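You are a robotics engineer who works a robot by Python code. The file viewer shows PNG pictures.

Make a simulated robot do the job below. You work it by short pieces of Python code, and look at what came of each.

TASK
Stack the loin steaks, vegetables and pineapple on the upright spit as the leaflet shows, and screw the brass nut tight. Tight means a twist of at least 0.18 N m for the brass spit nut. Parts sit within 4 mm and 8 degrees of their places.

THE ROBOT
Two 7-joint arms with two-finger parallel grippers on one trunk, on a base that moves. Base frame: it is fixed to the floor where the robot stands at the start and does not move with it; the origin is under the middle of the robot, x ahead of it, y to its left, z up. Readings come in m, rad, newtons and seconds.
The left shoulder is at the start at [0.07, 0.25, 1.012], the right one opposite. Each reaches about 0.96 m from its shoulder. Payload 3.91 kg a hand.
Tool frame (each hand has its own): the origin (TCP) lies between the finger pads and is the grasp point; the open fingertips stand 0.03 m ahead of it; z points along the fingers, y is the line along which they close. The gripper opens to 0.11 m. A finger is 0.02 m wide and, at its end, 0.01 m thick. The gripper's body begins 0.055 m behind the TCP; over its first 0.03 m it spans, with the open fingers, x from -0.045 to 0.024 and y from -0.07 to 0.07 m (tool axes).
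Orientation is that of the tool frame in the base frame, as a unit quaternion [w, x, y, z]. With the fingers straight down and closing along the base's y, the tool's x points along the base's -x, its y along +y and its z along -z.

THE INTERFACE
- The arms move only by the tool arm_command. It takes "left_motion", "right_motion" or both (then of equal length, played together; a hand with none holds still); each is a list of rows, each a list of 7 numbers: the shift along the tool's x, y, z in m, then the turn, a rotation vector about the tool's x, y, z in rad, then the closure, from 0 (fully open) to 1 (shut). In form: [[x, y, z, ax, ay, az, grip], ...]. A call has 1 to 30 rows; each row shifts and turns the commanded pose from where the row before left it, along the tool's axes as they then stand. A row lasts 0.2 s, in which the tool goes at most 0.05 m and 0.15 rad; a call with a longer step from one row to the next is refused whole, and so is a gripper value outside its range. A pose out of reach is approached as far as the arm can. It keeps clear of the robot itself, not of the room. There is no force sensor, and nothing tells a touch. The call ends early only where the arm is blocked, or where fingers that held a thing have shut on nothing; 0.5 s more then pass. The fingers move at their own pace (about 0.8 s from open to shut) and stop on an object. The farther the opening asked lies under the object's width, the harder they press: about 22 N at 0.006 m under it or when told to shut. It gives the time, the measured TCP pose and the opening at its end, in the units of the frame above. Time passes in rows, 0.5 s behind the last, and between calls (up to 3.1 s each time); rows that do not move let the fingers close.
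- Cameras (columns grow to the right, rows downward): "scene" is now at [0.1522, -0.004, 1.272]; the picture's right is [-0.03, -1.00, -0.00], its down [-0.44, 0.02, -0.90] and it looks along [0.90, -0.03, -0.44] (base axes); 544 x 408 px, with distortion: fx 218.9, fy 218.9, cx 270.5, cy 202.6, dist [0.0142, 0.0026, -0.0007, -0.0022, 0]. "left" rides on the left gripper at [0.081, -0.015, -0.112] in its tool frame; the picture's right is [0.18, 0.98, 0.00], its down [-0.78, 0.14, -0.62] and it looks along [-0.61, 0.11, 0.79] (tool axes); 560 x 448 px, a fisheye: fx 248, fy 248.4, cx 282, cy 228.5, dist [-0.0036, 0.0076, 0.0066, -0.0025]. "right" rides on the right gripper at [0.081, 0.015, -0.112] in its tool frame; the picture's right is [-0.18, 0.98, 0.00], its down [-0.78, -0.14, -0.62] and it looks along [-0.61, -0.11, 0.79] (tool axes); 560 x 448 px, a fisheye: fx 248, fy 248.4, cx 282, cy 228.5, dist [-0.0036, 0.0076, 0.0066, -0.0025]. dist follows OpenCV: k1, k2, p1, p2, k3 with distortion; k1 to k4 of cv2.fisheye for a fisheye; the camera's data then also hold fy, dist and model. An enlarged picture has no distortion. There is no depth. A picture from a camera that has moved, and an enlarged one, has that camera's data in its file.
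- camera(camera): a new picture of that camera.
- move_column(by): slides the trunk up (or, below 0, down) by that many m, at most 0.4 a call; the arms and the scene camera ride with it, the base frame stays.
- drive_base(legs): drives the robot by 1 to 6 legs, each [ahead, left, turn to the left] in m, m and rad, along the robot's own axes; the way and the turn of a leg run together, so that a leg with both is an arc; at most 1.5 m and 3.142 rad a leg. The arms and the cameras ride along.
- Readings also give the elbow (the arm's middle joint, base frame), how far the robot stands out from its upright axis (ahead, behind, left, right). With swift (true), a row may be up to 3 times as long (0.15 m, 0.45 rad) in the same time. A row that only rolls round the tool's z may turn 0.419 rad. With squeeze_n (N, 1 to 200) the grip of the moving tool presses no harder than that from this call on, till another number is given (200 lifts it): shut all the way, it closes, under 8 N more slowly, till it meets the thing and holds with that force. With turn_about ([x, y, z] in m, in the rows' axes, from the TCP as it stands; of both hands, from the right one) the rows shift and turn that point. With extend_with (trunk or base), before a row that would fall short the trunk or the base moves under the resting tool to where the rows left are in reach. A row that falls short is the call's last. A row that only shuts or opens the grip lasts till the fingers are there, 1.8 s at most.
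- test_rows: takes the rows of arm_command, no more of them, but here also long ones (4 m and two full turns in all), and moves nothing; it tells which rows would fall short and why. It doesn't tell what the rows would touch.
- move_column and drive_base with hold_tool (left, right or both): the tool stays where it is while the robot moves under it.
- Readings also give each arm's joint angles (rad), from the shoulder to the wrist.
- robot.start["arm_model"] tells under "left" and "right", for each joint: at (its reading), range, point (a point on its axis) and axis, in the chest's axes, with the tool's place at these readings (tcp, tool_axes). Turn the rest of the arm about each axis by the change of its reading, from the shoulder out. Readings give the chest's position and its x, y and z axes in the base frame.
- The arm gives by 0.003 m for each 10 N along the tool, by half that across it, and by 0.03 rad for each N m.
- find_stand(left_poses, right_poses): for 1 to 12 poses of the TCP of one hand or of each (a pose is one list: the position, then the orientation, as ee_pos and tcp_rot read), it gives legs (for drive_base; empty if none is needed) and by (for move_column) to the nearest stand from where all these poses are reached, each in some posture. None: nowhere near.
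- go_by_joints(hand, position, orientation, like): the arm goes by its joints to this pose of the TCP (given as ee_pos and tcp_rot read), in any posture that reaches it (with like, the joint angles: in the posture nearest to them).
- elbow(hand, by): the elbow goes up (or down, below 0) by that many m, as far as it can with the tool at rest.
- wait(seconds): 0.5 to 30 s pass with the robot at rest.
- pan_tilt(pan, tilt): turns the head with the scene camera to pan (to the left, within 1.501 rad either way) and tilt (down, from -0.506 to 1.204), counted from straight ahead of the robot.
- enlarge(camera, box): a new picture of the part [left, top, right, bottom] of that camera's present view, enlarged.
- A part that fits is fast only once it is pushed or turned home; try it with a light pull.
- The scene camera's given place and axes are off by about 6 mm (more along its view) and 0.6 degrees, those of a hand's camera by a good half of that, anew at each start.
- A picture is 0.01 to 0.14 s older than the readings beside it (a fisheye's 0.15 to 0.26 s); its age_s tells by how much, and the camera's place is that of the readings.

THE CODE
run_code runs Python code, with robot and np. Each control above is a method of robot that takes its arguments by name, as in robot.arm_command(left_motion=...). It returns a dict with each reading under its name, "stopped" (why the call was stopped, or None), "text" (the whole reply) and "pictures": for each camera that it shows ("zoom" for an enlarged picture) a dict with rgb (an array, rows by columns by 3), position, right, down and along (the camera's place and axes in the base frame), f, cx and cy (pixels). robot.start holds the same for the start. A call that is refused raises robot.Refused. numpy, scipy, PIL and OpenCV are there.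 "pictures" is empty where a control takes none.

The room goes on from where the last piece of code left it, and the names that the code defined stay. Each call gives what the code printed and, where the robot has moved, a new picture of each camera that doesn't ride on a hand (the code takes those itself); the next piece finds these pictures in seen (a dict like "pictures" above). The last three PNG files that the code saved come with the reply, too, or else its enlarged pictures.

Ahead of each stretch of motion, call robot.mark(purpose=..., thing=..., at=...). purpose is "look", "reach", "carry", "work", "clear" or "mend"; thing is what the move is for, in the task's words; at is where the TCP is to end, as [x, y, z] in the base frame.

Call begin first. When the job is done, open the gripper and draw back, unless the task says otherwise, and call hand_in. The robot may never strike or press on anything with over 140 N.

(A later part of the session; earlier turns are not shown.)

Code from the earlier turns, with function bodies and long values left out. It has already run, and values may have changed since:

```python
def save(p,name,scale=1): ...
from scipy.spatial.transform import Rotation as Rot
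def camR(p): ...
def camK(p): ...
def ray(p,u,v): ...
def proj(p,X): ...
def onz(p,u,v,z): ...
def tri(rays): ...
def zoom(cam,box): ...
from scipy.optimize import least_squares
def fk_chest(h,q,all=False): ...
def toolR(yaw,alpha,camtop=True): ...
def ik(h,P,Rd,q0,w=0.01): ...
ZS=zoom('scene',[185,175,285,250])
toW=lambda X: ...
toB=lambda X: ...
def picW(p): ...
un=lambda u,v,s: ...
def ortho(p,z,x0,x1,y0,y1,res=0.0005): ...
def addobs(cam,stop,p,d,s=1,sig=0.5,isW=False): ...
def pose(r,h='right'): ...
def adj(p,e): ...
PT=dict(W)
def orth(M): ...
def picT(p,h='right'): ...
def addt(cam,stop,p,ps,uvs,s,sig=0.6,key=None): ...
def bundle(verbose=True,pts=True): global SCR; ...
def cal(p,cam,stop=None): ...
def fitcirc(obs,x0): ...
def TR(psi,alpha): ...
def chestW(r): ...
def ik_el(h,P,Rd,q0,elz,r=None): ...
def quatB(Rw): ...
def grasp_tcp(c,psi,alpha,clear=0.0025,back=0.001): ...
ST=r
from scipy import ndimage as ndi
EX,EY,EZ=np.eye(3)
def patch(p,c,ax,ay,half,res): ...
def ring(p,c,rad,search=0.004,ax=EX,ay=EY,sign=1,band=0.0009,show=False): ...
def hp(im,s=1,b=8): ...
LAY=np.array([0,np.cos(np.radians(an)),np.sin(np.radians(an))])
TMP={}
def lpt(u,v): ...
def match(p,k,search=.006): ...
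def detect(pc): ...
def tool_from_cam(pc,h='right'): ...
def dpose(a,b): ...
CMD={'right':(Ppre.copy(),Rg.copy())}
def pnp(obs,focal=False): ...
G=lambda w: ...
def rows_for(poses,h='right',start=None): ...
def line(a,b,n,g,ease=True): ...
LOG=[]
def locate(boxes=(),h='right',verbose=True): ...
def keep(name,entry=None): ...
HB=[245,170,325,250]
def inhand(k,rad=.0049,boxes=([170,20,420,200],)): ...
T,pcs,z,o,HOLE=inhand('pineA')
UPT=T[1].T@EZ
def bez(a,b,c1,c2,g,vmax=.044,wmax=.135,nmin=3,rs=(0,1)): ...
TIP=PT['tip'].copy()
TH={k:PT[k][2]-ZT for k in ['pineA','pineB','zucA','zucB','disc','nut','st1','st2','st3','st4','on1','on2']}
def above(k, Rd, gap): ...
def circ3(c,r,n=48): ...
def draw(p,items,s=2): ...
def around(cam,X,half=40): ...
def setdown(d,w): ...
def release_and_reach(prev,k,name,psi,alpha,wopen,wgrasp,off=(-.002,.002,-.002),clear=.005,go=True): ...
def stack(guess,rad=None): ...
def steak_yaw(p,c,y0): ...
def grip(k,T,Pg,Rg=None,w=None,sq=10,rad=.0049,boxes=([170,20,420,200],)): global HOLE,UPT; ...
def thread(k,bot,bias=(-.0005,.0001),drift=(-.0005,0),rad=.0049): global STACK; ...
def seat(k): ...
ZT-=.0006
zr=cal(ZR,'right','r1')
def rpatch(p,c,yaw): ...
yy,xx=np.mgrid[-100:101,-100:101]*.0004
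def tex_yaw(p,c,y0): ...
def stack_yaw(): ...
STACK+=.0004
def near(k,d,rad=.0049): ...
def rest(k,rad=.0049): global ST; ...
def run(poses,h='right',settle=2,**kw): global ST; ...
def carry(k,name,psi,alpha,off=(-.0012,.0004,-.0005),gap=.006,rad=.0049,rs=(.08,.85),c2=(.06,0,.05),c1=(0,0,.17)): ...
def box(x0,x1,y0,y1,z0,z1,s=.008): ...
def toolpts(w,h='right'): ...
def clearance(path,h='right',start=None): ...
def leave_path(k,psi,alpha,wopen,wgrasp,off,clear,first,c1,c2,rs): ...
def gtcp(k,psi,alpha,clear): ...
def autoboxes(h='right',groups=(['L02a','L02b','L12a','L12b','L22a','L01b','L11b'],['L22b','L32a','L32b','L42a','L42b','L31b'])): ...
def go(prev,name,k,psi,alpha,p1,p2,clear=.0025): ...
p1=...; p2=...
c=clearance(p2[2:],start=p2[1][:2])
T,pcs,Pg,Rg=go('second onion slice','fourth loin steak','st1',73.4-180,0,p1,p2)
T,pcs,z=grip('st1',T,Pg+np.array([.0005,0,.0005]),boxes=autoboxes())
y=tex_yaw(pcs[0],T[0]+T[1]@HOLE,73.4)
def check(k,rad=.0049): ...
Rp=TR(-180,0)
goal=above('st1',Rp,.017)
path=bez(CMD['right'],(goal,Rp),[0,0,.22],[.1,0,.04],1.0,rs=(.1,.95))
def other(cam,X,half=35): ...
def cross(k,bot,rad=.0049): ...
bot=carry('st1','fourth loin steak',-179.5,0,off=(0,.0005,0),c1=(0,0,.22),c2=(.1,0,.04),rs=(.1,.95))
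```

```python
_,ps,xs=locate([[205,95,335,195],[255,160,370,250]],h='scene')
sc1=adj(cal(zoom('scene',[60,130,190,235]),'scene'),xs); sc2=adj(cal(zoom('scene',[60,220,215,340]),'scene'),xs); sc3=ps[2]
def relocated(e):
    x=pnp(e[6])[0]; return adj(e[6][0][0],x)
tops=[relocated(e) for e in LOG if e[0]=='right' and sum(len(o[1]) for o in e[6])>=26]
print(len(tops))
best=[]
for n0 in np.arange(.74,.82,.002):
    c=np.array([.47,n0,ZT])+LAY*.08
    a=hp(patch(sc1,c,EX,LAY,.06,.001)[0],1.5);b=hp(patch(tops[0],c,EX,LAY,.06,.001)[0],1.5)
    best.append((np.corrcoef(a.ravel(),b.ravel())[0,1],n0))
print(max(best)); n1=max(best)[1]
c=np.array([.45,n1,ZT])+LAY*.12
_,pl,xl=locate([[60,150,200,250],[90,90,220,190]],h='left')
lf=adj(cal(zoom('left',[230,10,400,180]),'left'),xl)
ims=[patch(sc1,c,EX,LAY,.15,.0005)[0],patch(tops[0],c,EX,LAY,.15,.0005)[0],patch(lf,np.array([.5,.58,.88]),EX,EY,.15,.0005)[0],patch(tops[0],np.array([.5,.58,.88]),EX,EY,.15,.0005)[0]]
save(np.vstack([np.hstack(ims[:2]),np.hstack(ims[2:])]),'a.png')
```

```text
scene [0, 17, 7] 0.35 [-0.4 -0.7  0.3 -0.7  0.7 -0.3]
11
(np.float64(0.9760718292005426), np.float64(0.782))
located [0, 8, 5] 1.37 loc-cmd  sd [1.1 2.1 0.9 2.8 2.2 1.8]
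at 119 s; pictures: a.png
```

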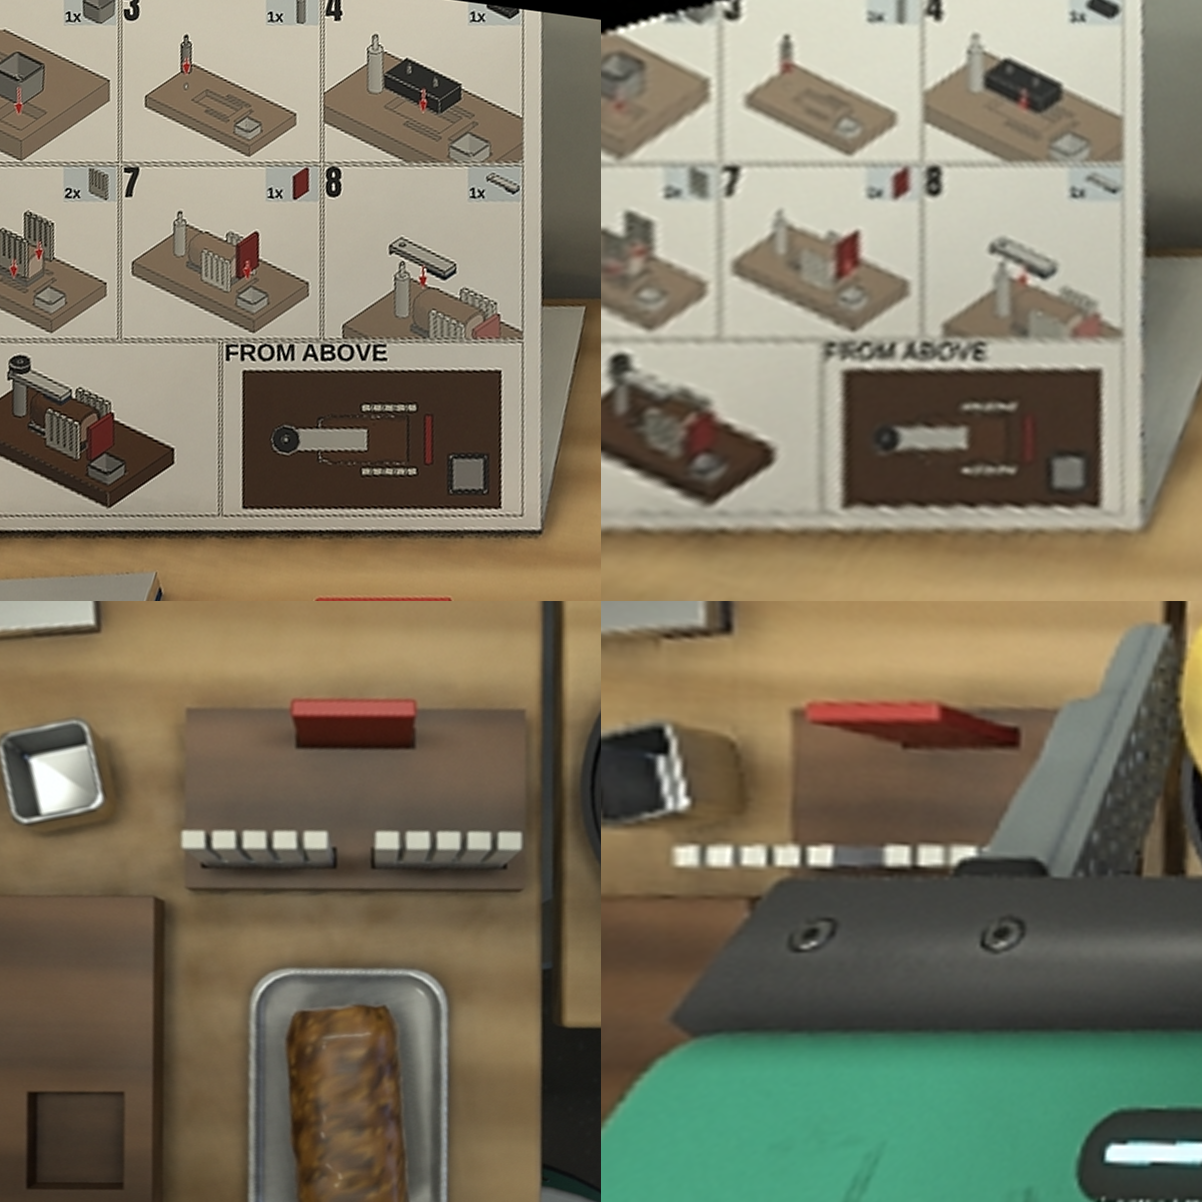

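```python
CL=[]
for i,(u,v) in enumerate([(255,362),(490,375),(475,485),(250,495),(295,438),(315,185),(490,190),(420,260),(245,260),(115,185),(100,445),(420,90),(390,365)]):
    k=f'C{i}'; PT[k]=c+EX*(u-300)*.0005-LAY*(v-300)*.0005; TMP[k]=(hp(patch(sc1,PT[k],EX,LAY,.022,.0004)[0],1.6,10)[20:-20,20:-20],EX,LAY)
    rs=[ray(p,*uv) for p in tops for uv in [match(p,k)] if uv is not None]
    if len(rs)<2: TMP.pop(k); continue
    X,e=tri(rs+[ray(sc1,*proj(sc1,PT[k])[0])]*len(rs)); print(k,len(rs),((X-PT[k])*1000).round(1),round(max(e)*1000,2)); PT[k]=X; CL.append(k)
for k in ['m1','m2','m3']:
    TMP[k]=(hp(patch(zr,PT[k],EX,EY,.022,.0004)[0],1.6,10)[20:-20,20:-20],EX,EY)
RIM=np.r_[TIP[:2],TIP[2]-.1686]
for p in tops[:0]+[zr,cal(ZS,'scene','s1')]:
    o=ring(p,RIM,.0801,search=.003,band=.003);print((o['C']-RIM)*1000,o['r'],o['inl'])
def rimpts(p):
    a=np.linspace(0,2*np.pi,72,endpoint=False); rr=.0801+np.arange(-.003,.003,.0001); out=[]
    g=ndi.gaussian_filter(p['rgb'].astype(float).mean(2),.6)
    for ai in a:
        uv=proj(p,RIM+np.outer(rr,[np.cos(ai),np.sin(ai),0]))
        if uv.min()<1 or uv[:,0].max()>g.shape[1]-2 or uv[:,1].max()>g.shape[0]-2: continue
        v=ndi.map_coordinates(g,[uv[:,1],uv[:,0]],order=3,prefilter=False); d=np.gradient(v); j=d.argmax()
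        if v[-5:].mean()-v[10:15].mean()>35 and 5<j<55: out.append((ai,rr[j]))
    return np.array(out)
def rimfit(p):
    o=rimpts(p); s=least_squares(lambda x:x[0]*np.cos(o[:,0])+x[1]*np.sin(o[:,0])+x[2]-o[:,1],[0,0,.08],loss='cauchy',f_scale=.0002)
    return len(o),(s.x*1000).round(2)
print('rim in r1',rimfit(zr),rimfit(cal(ZS,'scene','s1')))
GR=(['L02a','L02b','L12a','L12b','L22a','L01b','L11b'],['L22b','L32a','L32b','L42a','L42b','L31b','nut','pineB'],CL,['m1','m2','disc'])
def autoboxes(h='right',groups=GR):
    p=cal(robot.camera(camera=h)['pictures'][h],h); out=[]
    for g in groups:
        uv=proj(p,[PT[k] for k in g]); uv=uv[(uv[:,0]>20)&(uv[:,0]<540)&(uv[:,1]>15)&(uv[:,1]<400)]
        if len(uv)>=2:
            a=np.maximum(uv.min(0)-20,0);b=np.minimum(uv.max(0)+20,[559,447]); out.append([*a,*b])
    return out
def check2(k,rad=.0049):
    T,pcs,z,bot=check(k,rad)
    top=bot+T[1]@UPT*TH[k]; p=other('scene',top); o=ring(p,top,rad,search=.003)
    X,e=tri([ray(p,*o['uv']),ray(z,*proj(z,top)[0])])
    print('two views: underside - tip',((X-T[1]@UPT*TH[k]-TIP)*1000).round(2),'miss',round(e[0]*2000,2),round(o['inl'],2),'rim',rimfit(pcs[0]))
    return T,pcs,z,bot,X-T[1]@UPT*TH[k],p
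T,pcs,z,bot,bot2,p=check2('st1')
```

```text
C1 11 [-0.1 -0.3  0.5] 0.43
C2 11 [-0.3  0.1  0.4] 0.65
C3 3 [ 0.3 -0.7  1. ] 0.32
C4 10 [-0.  -0.2  0.6] 0.56
C5 8 [ 0.2 -0.7  0.6] 0.32
C6 9 [ 0.1 -0.7  0.6] 0.25
C7 11 [ 0.1 -0.5  0.5] 0.45
C8 10 [ 0.2 -0.6  0.6] 0.38
C9 8 [ 0.3 -0.6  0.6] 0.38
C11 8 [ 0.2 -0.9  0.6] 0.23
C12 3 [ 0.3 -0.9  0.8] 0.21
[ 4.3989 -2.5512  0.    ] 0.08137815864273452 0.2638888888888889
[-0.2963  3.1852  0.    ] 0.07767330946584641 0.25
rim in r1 (33, array([-0.34,  0.02, 80.02])) (36, array([-0.25,  0.12, 80.12]))
located [7, 0, 8, 7, 2] 1.57 loc-cmd [-1.6  1.5  0.5 -4.3 -1.9  1.6] sd [0.2 0.2 0.  0.6 0.3 0.1]
slip [0.01 0.04 0.  ] r 4.9 0.9583333333333334 underside - tip [-1.47  0.89  6.53]
two views: underside - tip [-1.12  1.83  5.17] miss 0.39 0.97 rim (41, array([-0.12, -0.22, 80.06]))
at 119 s; pictures: 357_zoom.png, 358_zoom.png, 360_zoom.png
```

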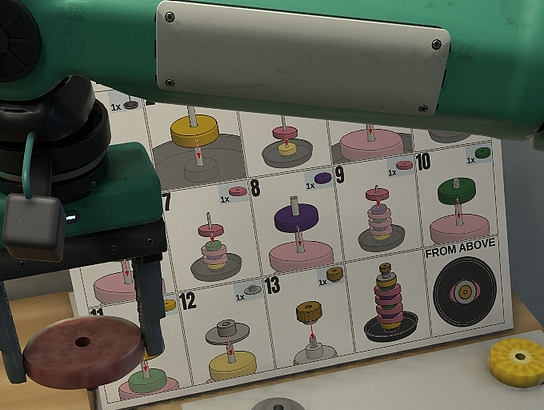

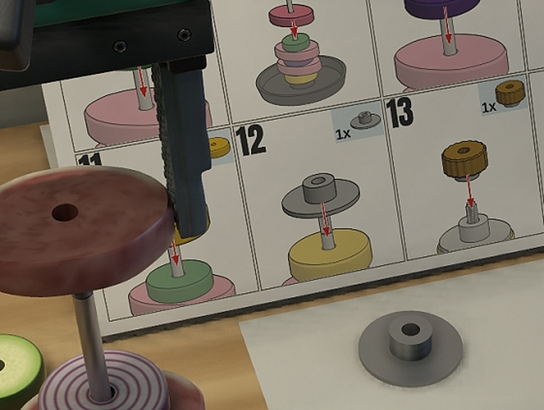

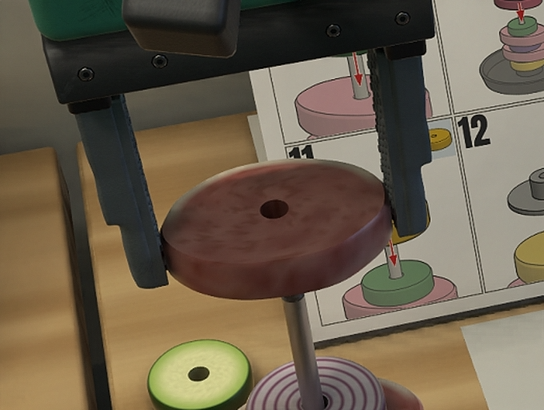

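```python
TIP[0]-=.00025; RIM=np.r_[TIP[:2],TIP[2]-.1686]
def enter(k,err,dep,rad=.0049):
    # err: estimate of underside - tip; go down until the underside is dep below the tip
    P_,R_=CMD['right']; err=np.array(err)
    a=(P_-err+EZ*.003,R_); b=(a[0]-EZ*(dep+.003),R_)
    run([(a[0],R_,1.0)]+line(a,b,4,1.0))
    T,pcs,z,bot,bot2,p=check2(k,rad); top=bot+EZ*TH[k]
    save(draw(z,[(circ3(TIP,.003),(255,0,0)),(circ3(np.r_[TIP[:2],top[2]],.004),(0,255,0))])[300:820,300:820],'b.png',1.5); save(p,'c.png',2)
    return bot
bot=enter('st1',[-.001,.001,.0063],.018)
```

```text
t 120.9 stopped None w 0.0761 read-cmd [-0.3  2.1 -0.8 -0.8 -1.8  2.4] q [1.635, 0.41, -1.545, 1.628, 1.628, -1.62, 1.21] chest z 1.2105
located [11, 1, 7, 8, 2] 1.24 loc-cmd [-1.4  2.9 -0.7 -3.  -1.   1.1] sd [0.1 0.2 0.1 0.6 0.3 0.2]
slip [0.37 1.38 0.  ] r 4.86 0.7083333333333334 underside - tip [  0.28   2.72 -19.03]
two views: underside - tip [  0.    -0.2  -14.59] miss 0.48 0.58 rim (40, array([ 0.14, -0.2 , 80.06]))
at 121 s; pictures: scene, b.png, c.png
```

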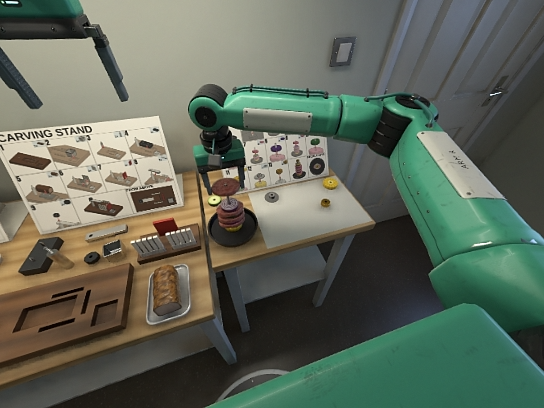

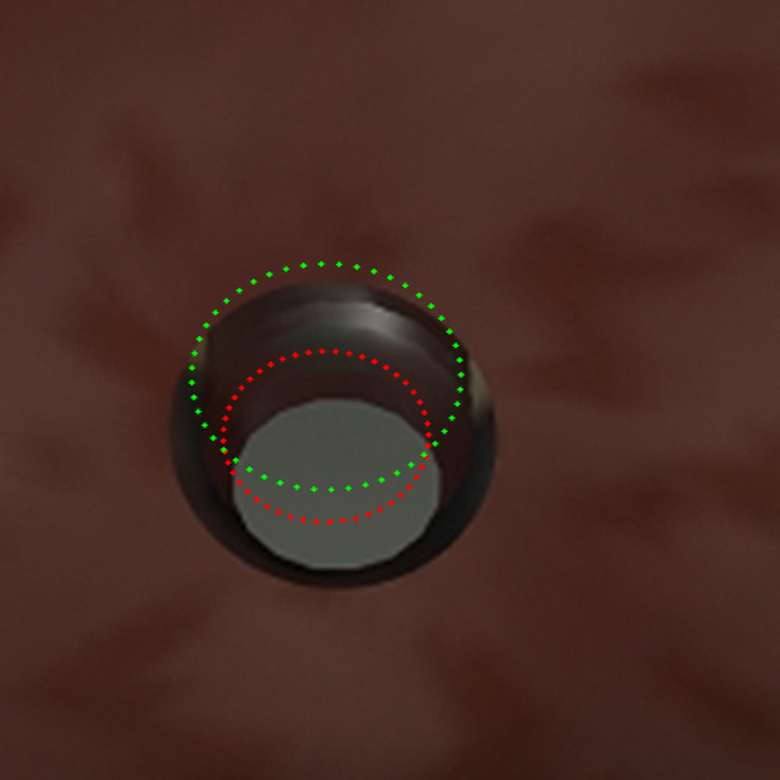

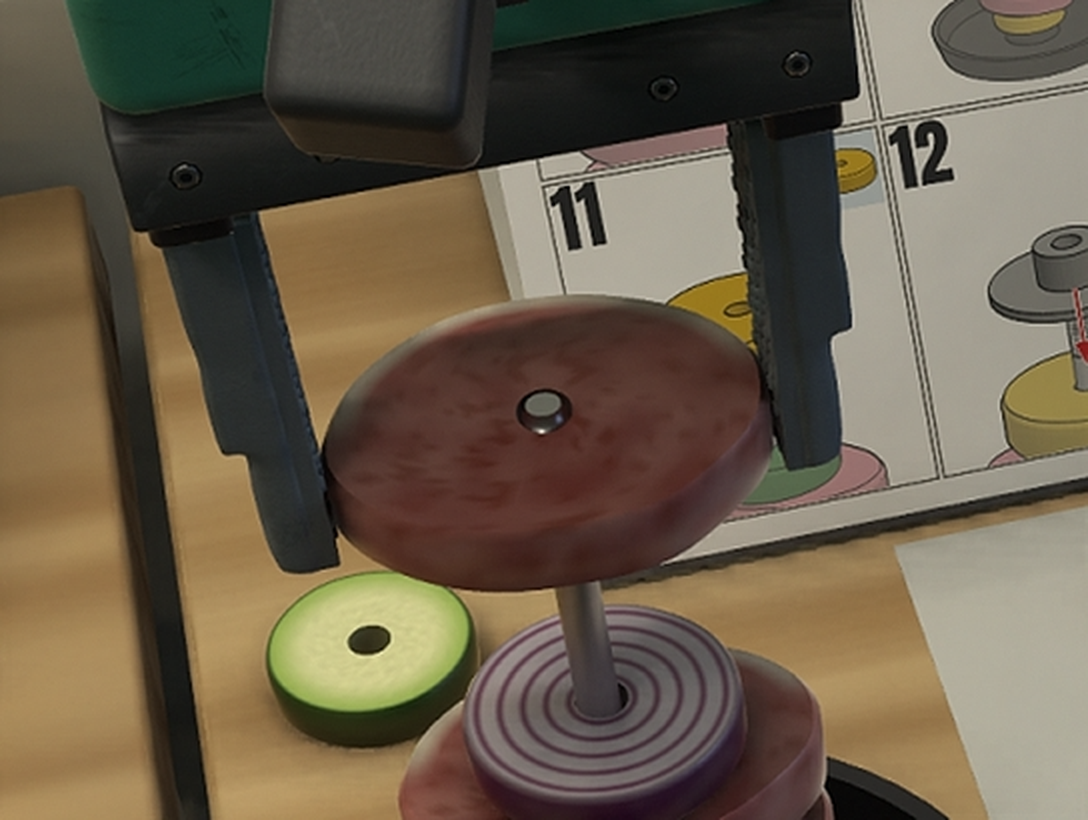

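```python
ps_=other('scene',TIP-EZ*.07,45)
save(draw(ps_,[(circ3(TIP,.003,12),(255,0,0)),(circ3(RIM,.0801),(0,255,255)),(circ3(np.r_[TIP[:2],STACK],.025),(0,255,0))],3),'a.png')
E=[e for e in LOG if e[0]=='right']
a=E[-2][5][0]['rgb'][50:280,190:380]; b=E[-1][5][0]['rgb'][50:280,190:380]
save(np.hstack([a,b]),'b.png',4)
pl_=other('left',TIP-EZ*.08,55)
save(draw(pl_,[(circ3(TIP,.003,12),(255,0,0)),(circ3(RIM,.0801),(0,255,255))],2),'c.png');print(rimfit(pl_),rimfit(ps_))
```

```text
(23, array([-0.09, -0.4 , 80.36])) (24, array([-0.11,  0.43, 80.29]))
at 121 s; pictures: a.png, b.png, c.png
```

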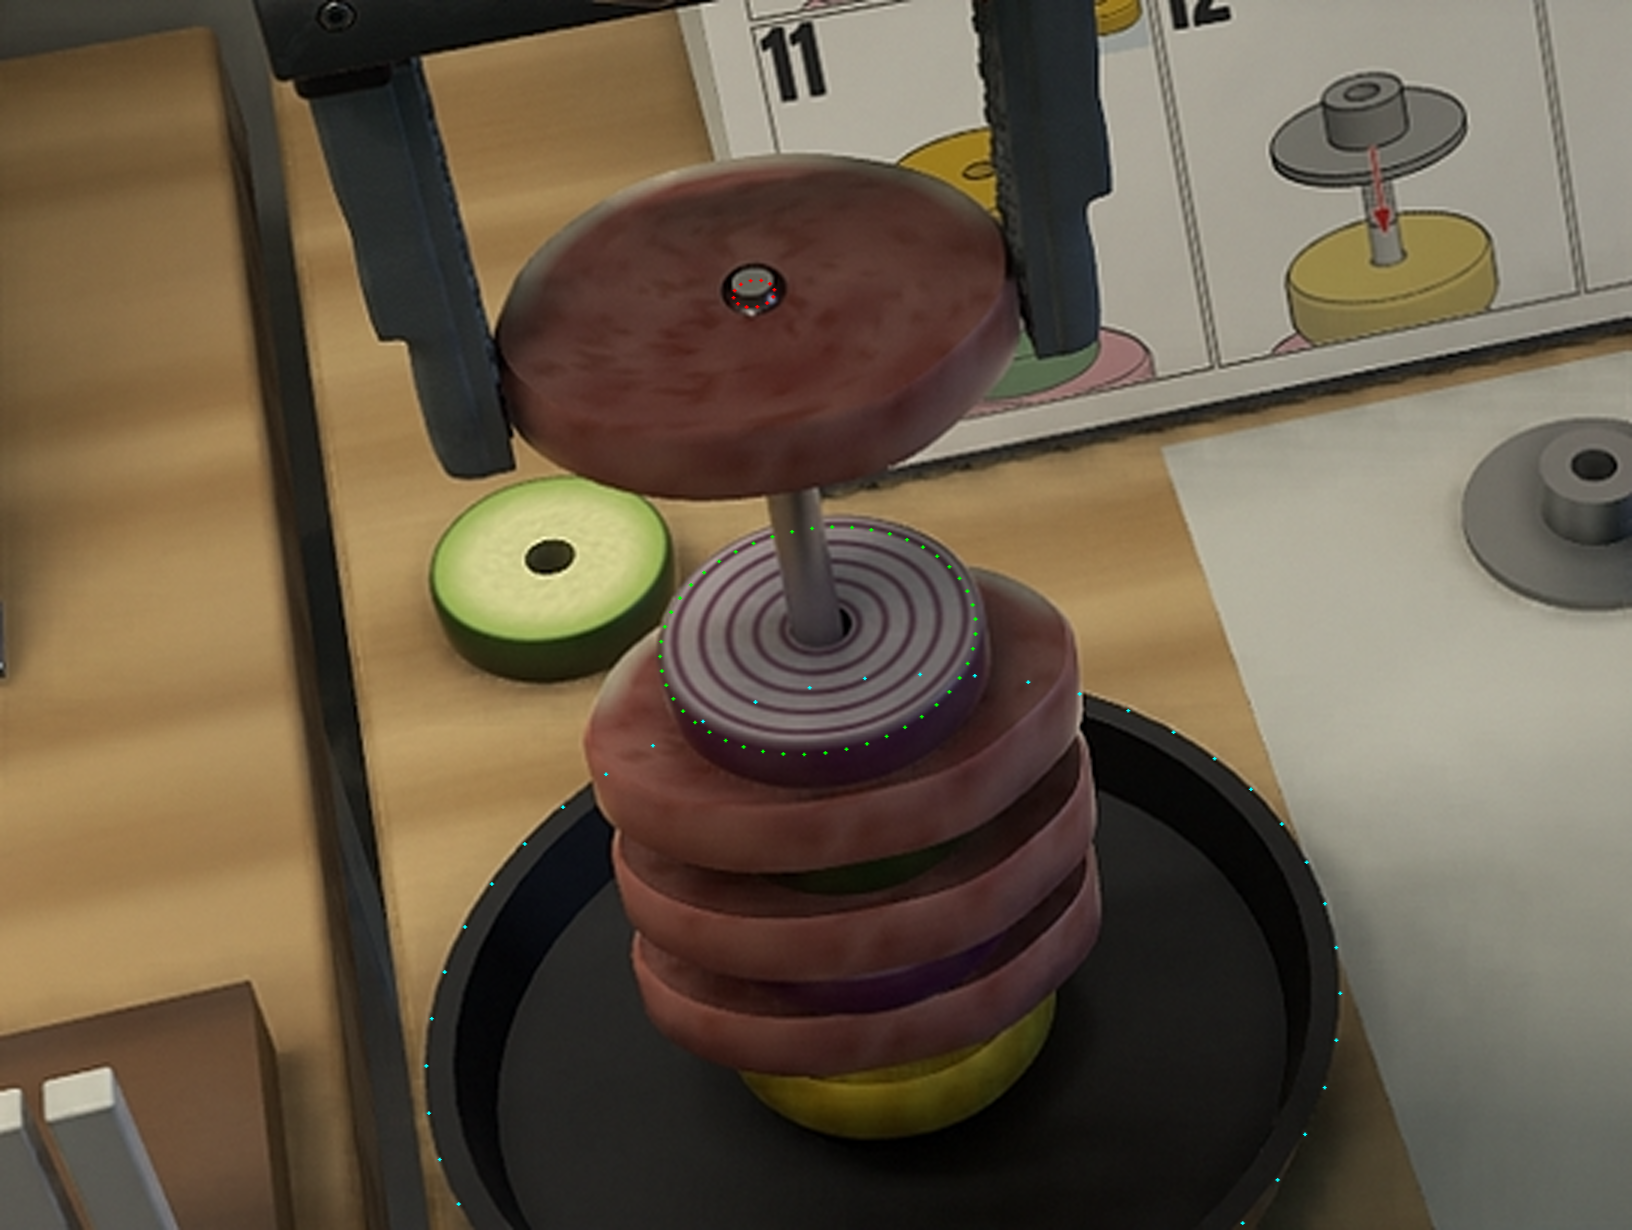

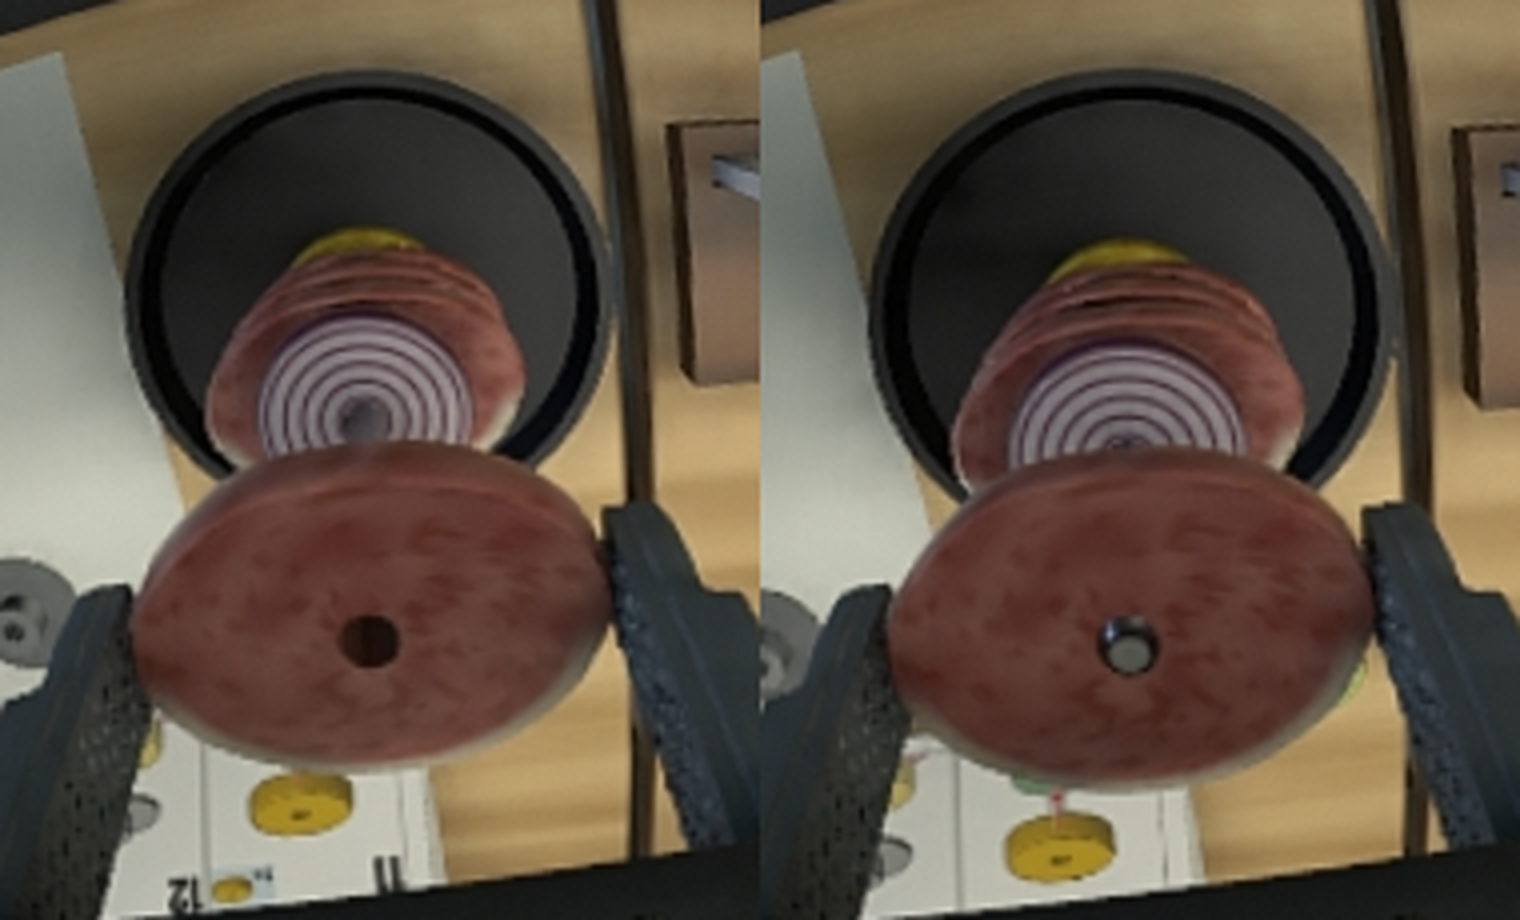

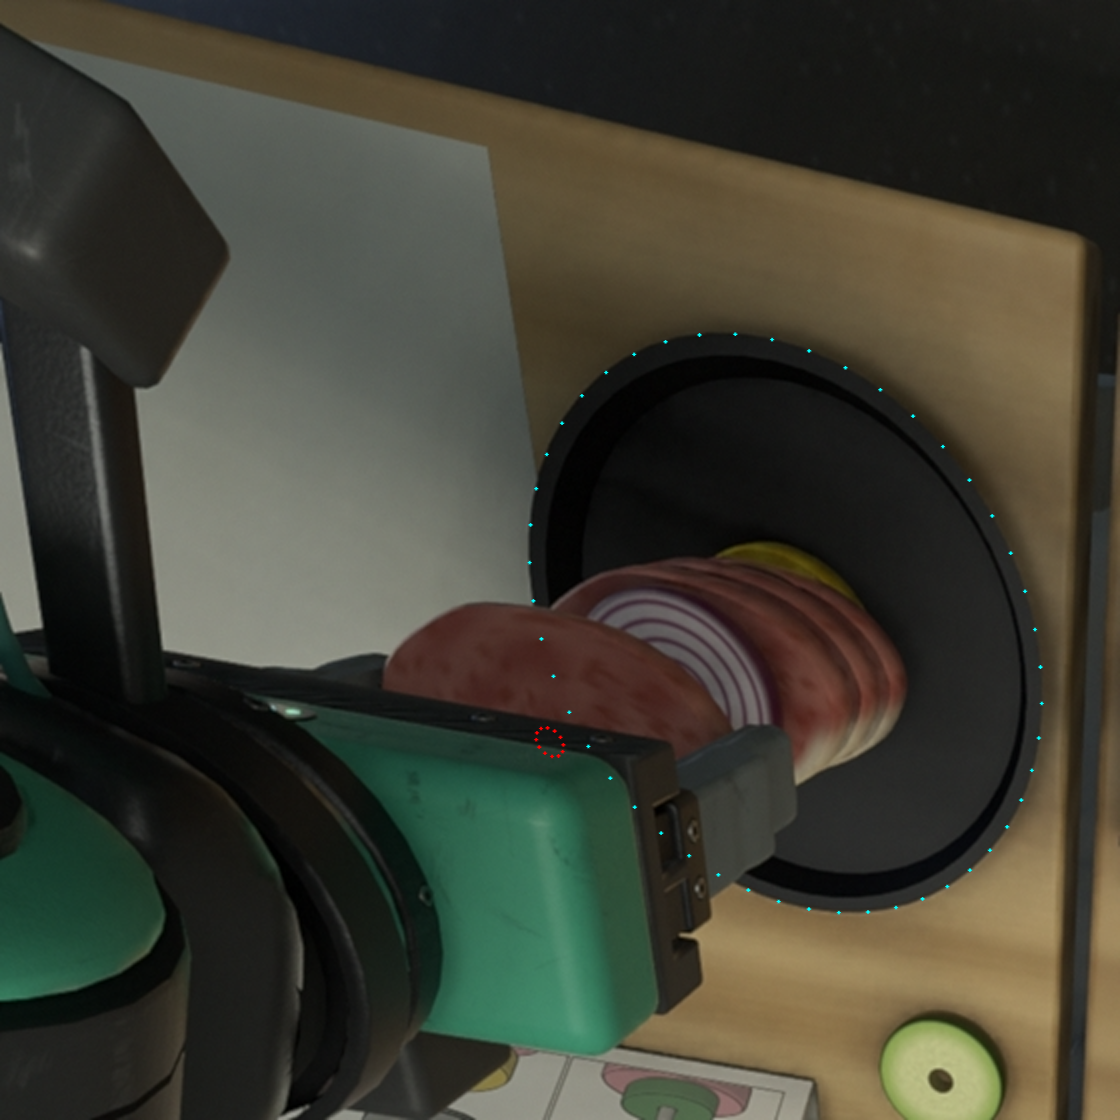

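```python
HOLE=HOLE+np.array([0,0,-.0025])
P_,R_=CMD['right']; a=(P_+np.array([0,-.002,-.002]),R_); b=(a[0]-EZ*.018,R_)
run([(a[0],R_,1.0)]+line(a,b,3,1.0))
def tipnow(z,p):
    o=ring(z,TIP,.003,search=.003,sign=-1,band=.0005); o2=ring(p,TIP,.003,search=.003,sign=-1,band=.0005)
    print('tip shift: hand',((o['C']-TIP)*1000).round(2)[:2],round(o['r']*1000,2),round(o['inl'],2),'scene',((o2['C']-TIP)*1000).round(2)[:2],round(o2['inl'],2))
T,pcs,z,bot,bot2,p=check2('st1'); tipnow(z,p); top=bot+EZ*TH['st1']
save(draw(z,[(circ3(TIP,.003),(255,0,0)),(circ3(np.r_[TIP[:2],top[2]],.004),(0,255,0))])[400:1000,250:850],'b.png',1.5); save(draw(p,[(circ3(TIP,.003,12),(255,0,0))]),'c.png')
```

```text
t 122.2 stopped None w 0.076 read-cmd [ 1.3  4.1  1.3  3.7 -1.6  0.5] q [1.611, 0.415, -1.555, 1.642, 1.599, -1.597, 1.216] chest z 1.2107
located [8, 0, 7, 7, 2] 0.93 loc-cmd [-1.3  4.4  1.7  2.   0.3 -0.1] sd [0.1 0.2 0.1 0.6 0.2 0.1]
slip [ 0.05 -1.44  0.  ] r 4.79 0.6944444444444444 underside - tip [  0.08  -0.48 -34.05]
two views: underside - tip [  0.04  -0.78 -33.6 ] miss 0.03 0.62 rim (40, array([ 0.07, -0.07, 80.19]))
tip shift: hand [-0.03  1.46] 3.04 1.0 scene [-0.07  1.39] 1.0
at 122 s; pictures: scene, b.png, c.png
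```

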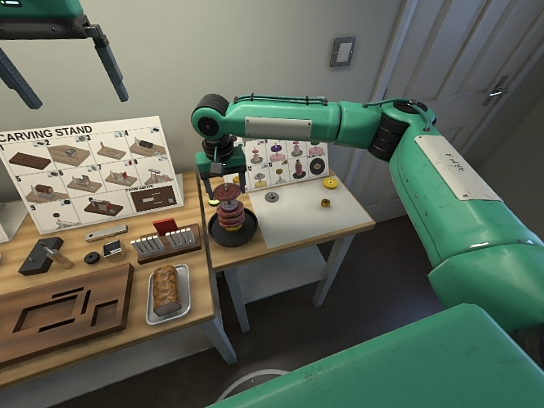

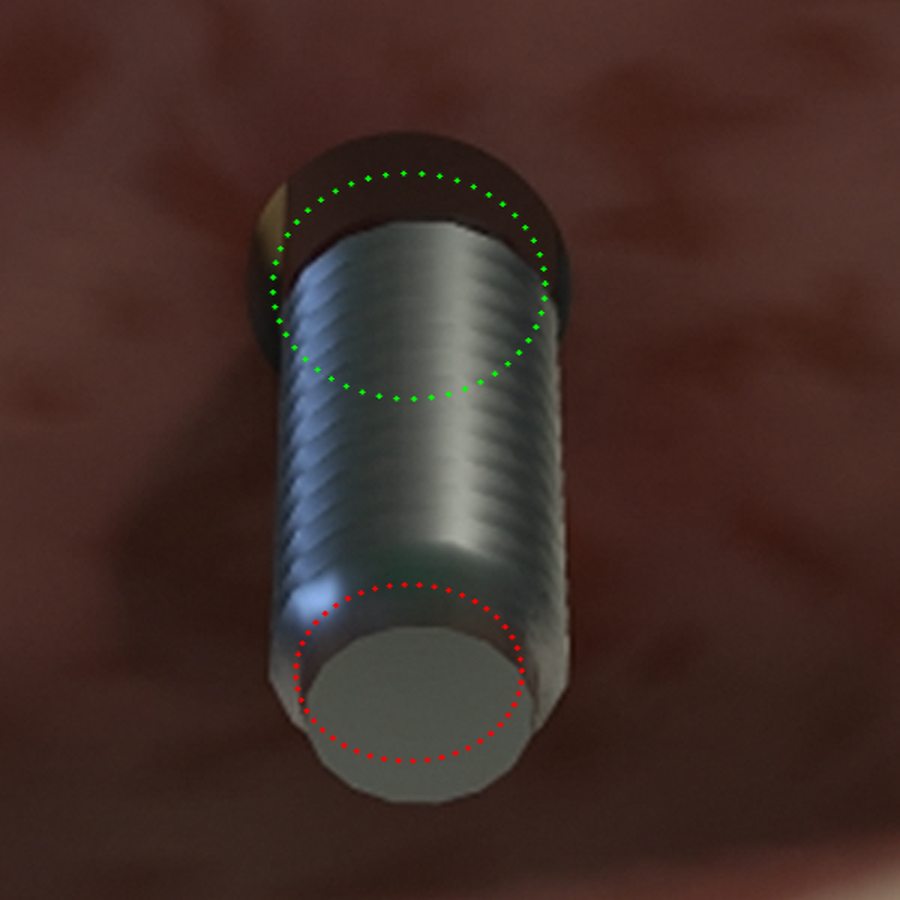

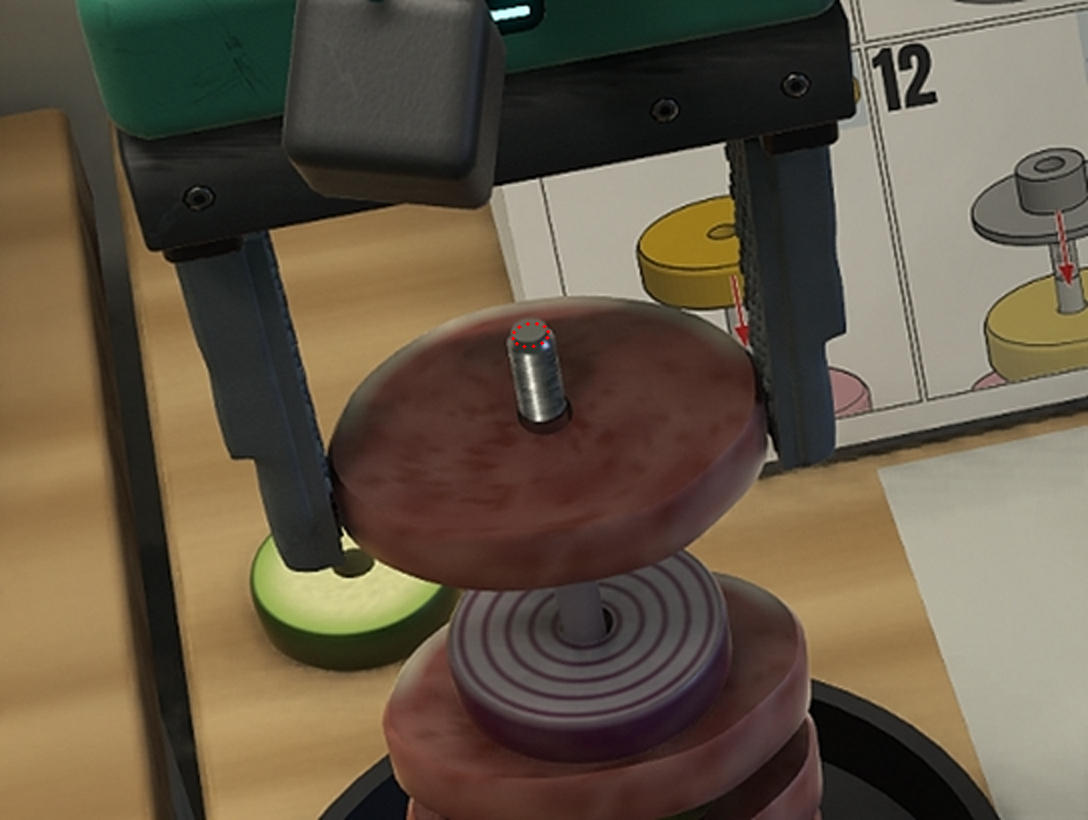

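```python
print(ST['text'])
E=[e for e in LOG if e[0]=='right']
for e in E[-8:]: print(e[1],'cmd',e[2][0],'read',e[3][0],'loc',e[4][0])
# steak top face pose from its texture, in the hand camera
pc0=relocated(E[-3]); T0=E[-3][4]; H0=T0[0]+T0[1]@(HOLE+[0,0,.0025])
ref=rpatch(pc0,H0,0); M2=((xx/.04)**2+(yy/.029)**2<1)&(np.hypot(xx,yy)>.009)&~((np.abs(xx)<.008)&(yy<0))&(np.abs(xx)<.034)
from scipy.optimize import minimize
for e in E[-2:]:
    pc=relocated(e); H1=e[4][0]+e[4][1]@(HOLE+[0,0,.0025])
    def cost(x):
        Rr=Rot.from_rotvec(x[3:]*.03).as_matrix(); im=hp(patch(pc,H1+x[:3]*.001,Rr[:,0],Rr[:,1],.04,.0004)[0],1,5)
        return -np.corrcoef(ref[M2],im[M2])[0,1]
    s=minimize(cost,np.zeros(6),method='Powell',options=dict(xtol=.01)); print(e[1],'shift mm',s.x[:3].round(1),'tilt deg',np.degrees(s.x[3:]*.03).round(1),s.fun)
```

```text
clock: 122.2
left_ee_pos: [0.8036, 0.1153, 1.317]
left_tcp_rot: [-0.002, -0.41, 0.912, 0.0]
left_grip_width: 0.1101
left_joint angles: [1.951, 0.517, -1.33, 1.489, 1.892, -2.009, 1.086]
left_elbow: [0.4712, 0.1683, 1.3484]
right_ee_pos: [0.9628, -0.0048, 1.0441]
right_tcp_rot: [0.002, -0.414, 0.91, 0.0]
right_grip_width: 0.076
right_joint angles: [1.611, 0.415, -1.555, 1.642, 1.599, -1.597, 1.216]
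right_elbow: [1.1131, -0.3432, 1.2278]
right joints allow a turn about the tool's z of: [1.745, -4.189]
trunk travel left (down, up): [-0.646, 0.294]
robot x, y, heading: [0.5286, -0.4176, 0.843]
stands out: [0.644, 0.29, 0.512, 0.46]
chest position: [0.5325, -0.4098, 1.2107]
chest axes: [[0.6651, 0.7467, -0.0054], [-0.7467, 0.6651, -0.0004], [0.0033, 0.0043, 1.0]]
head pan, tilt: [-0.298, 0.801]
107.1 cmd [0.7235 0.6252 0.9958] read [0.7239 0.6253 0.9957] loc [0.7226 0.6259 0.9956]
107.1 cmd [0.7235 0.6252 0.9958] read [0.7239 0.6253 0.9957] loc [0.723  0.6257 0.9959]
113.6 cmd [0.8475 0.6119 0.8925] read [0.8485 0.613  0.8939] loc [0.8489 0.6129 0.8927]
115.2 cmd [0.8467 0.6116 0.8898] read [0.8472 0.6101 0.8913] loc [0.8473 0.6119 0.8908]
119.4 cmd [0.7208 0.6346 1.0871] read [0.7213 0.6354 1.0856] loc [0.7194 0.6357 1.0891]
119.4 cmd [0.7208 0.6346 1.0871] read [0.7213 0.6354 1.0856] loc [0.7192 0.636  1.0876]
120.9 cmd [0.7218 0.6336 1.0628] read [0.7216 0.6357 1.062 ] loc [0.7204 0.6365 1.0621]
122.2 cmd [0.7218 0.6316 1.0428] read [0.7231 0.6357 1.0441] loc [0.7206 0.6359 1.0445]
120.9 shift mm [-0.7 -0.1 -1.1] tilt deg [ 1.7 14.7  6.1] -0.4473353391798097
122.2 shift mm [1.4 2.5 0.8] tilt deg [ 3.4 -0.1 -4.7] -0.5824655056190734
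at 122 s; pictures: none, as the robot has not moved
```

```python
_,ps,xs=locate([[205,95,335,195],[185,175,285,250],[255,160,370,250],[60,130,190,235]],h='scene')
p=ps[2]; o=ring(p,TIP,.003,search=.003,sign=-1,band=.0005); print((o['C']-TIP)*1000,o['inl'],rimfit(p))
p0=cal(ZS,'scene','s1'); o=ring(p0,TIP,.003,search=.003,sign=-1,band=.0005); print((o['C']-TIP)*1000,o['inl'],rimfit(p0))
print(p['position']-p0['position'])
its=[(circ3(TIP,.003,12),(255,0,0)),(circ3(RIM,.0801),(0,255,255)),(circ3(RIM-EZ*.0217,.076),(0,255,0))]
save(np.hstack([draw(p0,its,3)[100:,330:1230],draw(p,its,3)[100:,330:1230]]),'a.png')
```

```text
scene [0, 13, 1, 8, 11] 0.61 [-0.9 -1.4 -0.1 -1.4  1.3 -0.1]
[0.1319 1.0519 0.    ] 1.0 (25, array([-0.24,  0.81, 80.24]))
[0.0585 0.3035 0.    ] 0.875 (36, array([ 0.02,  0.17, 80.1 ]))
[-0.0019  0.0031  0.0008]
at 122 s; pictures: a.png
```

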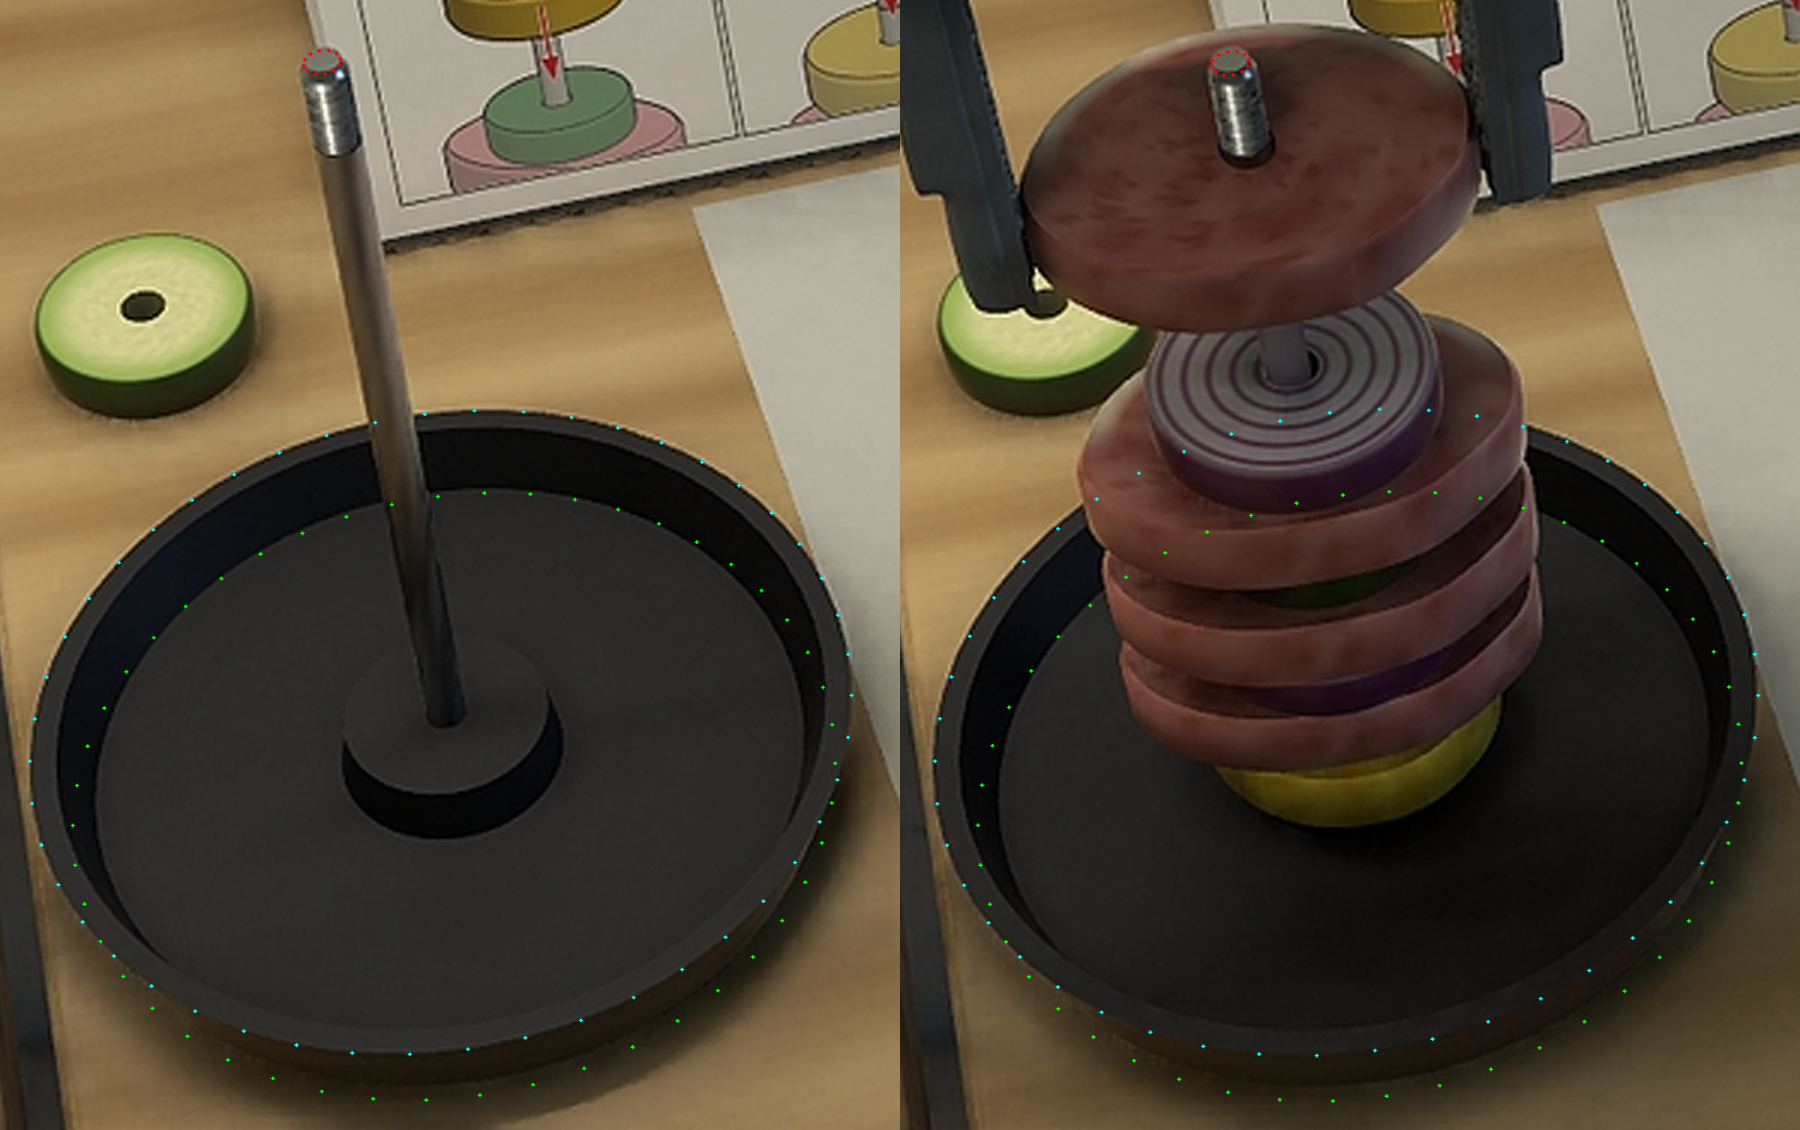

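```python
robot.mark(purpose='carry',thing='fourth loin steak',at=toB(CMD['right'][0]+[0,.004,-.0375]).tolist())
P_,R_=CMD['right']; a=(P_+np.array([0,.004,-.001]),R_); b=(a[0]-EZ*.027,R_)
run([(a[0],R_,1.0)]+line(a,b,4,1.0))
T,pcs,z,bot,bot2,p=check2('st1'); tipnow(pcs[0],p); top=bot+EZ*TH['st1']
save(draw(z,[(circ3(TIP,.003),(255,0,0)),(circ3(np.r_[TIP[:2],top[2]],.004),(0,255,0))])[400:1000,250:850],'b.png',1.5); save(draw(p,[(circ3(TIP,.003,12),(255,0,0))]),'c.png')
```

```text
t 123.8 stopped None w 0.0761 read-cmd [-0.4  1.3  0.   1.  -2.6  2.4] q [1.578, 0.412, -1.59, 1.634, 1.571, -1.555, 1.21] chest z 1.2112
located [9, 0, 5, 8, 4] 1.54 loc-cmd [-1.3  0.9  0.2 -2.3 -1.2  1.3] sd [0.1 0.2 0.1 0.5 0.2 0.1]
slip [-0.04 -1.53  0.  ] r 4.69 0.8333333333333334 underside - tip [ -0.05  -0.12 -63.56]
two views: underside - tip [ -0.    -0.05 -63.64] miss 0.07 0.68 rim (38, array([-0.01, -0.09, 80.19]))
tip shift: hand [ 2.77 -0.39] 3.19 0.68 scene [-0.57 -2.25] 0.75
at 124 s; pictures: scene, b.png, c.png
```

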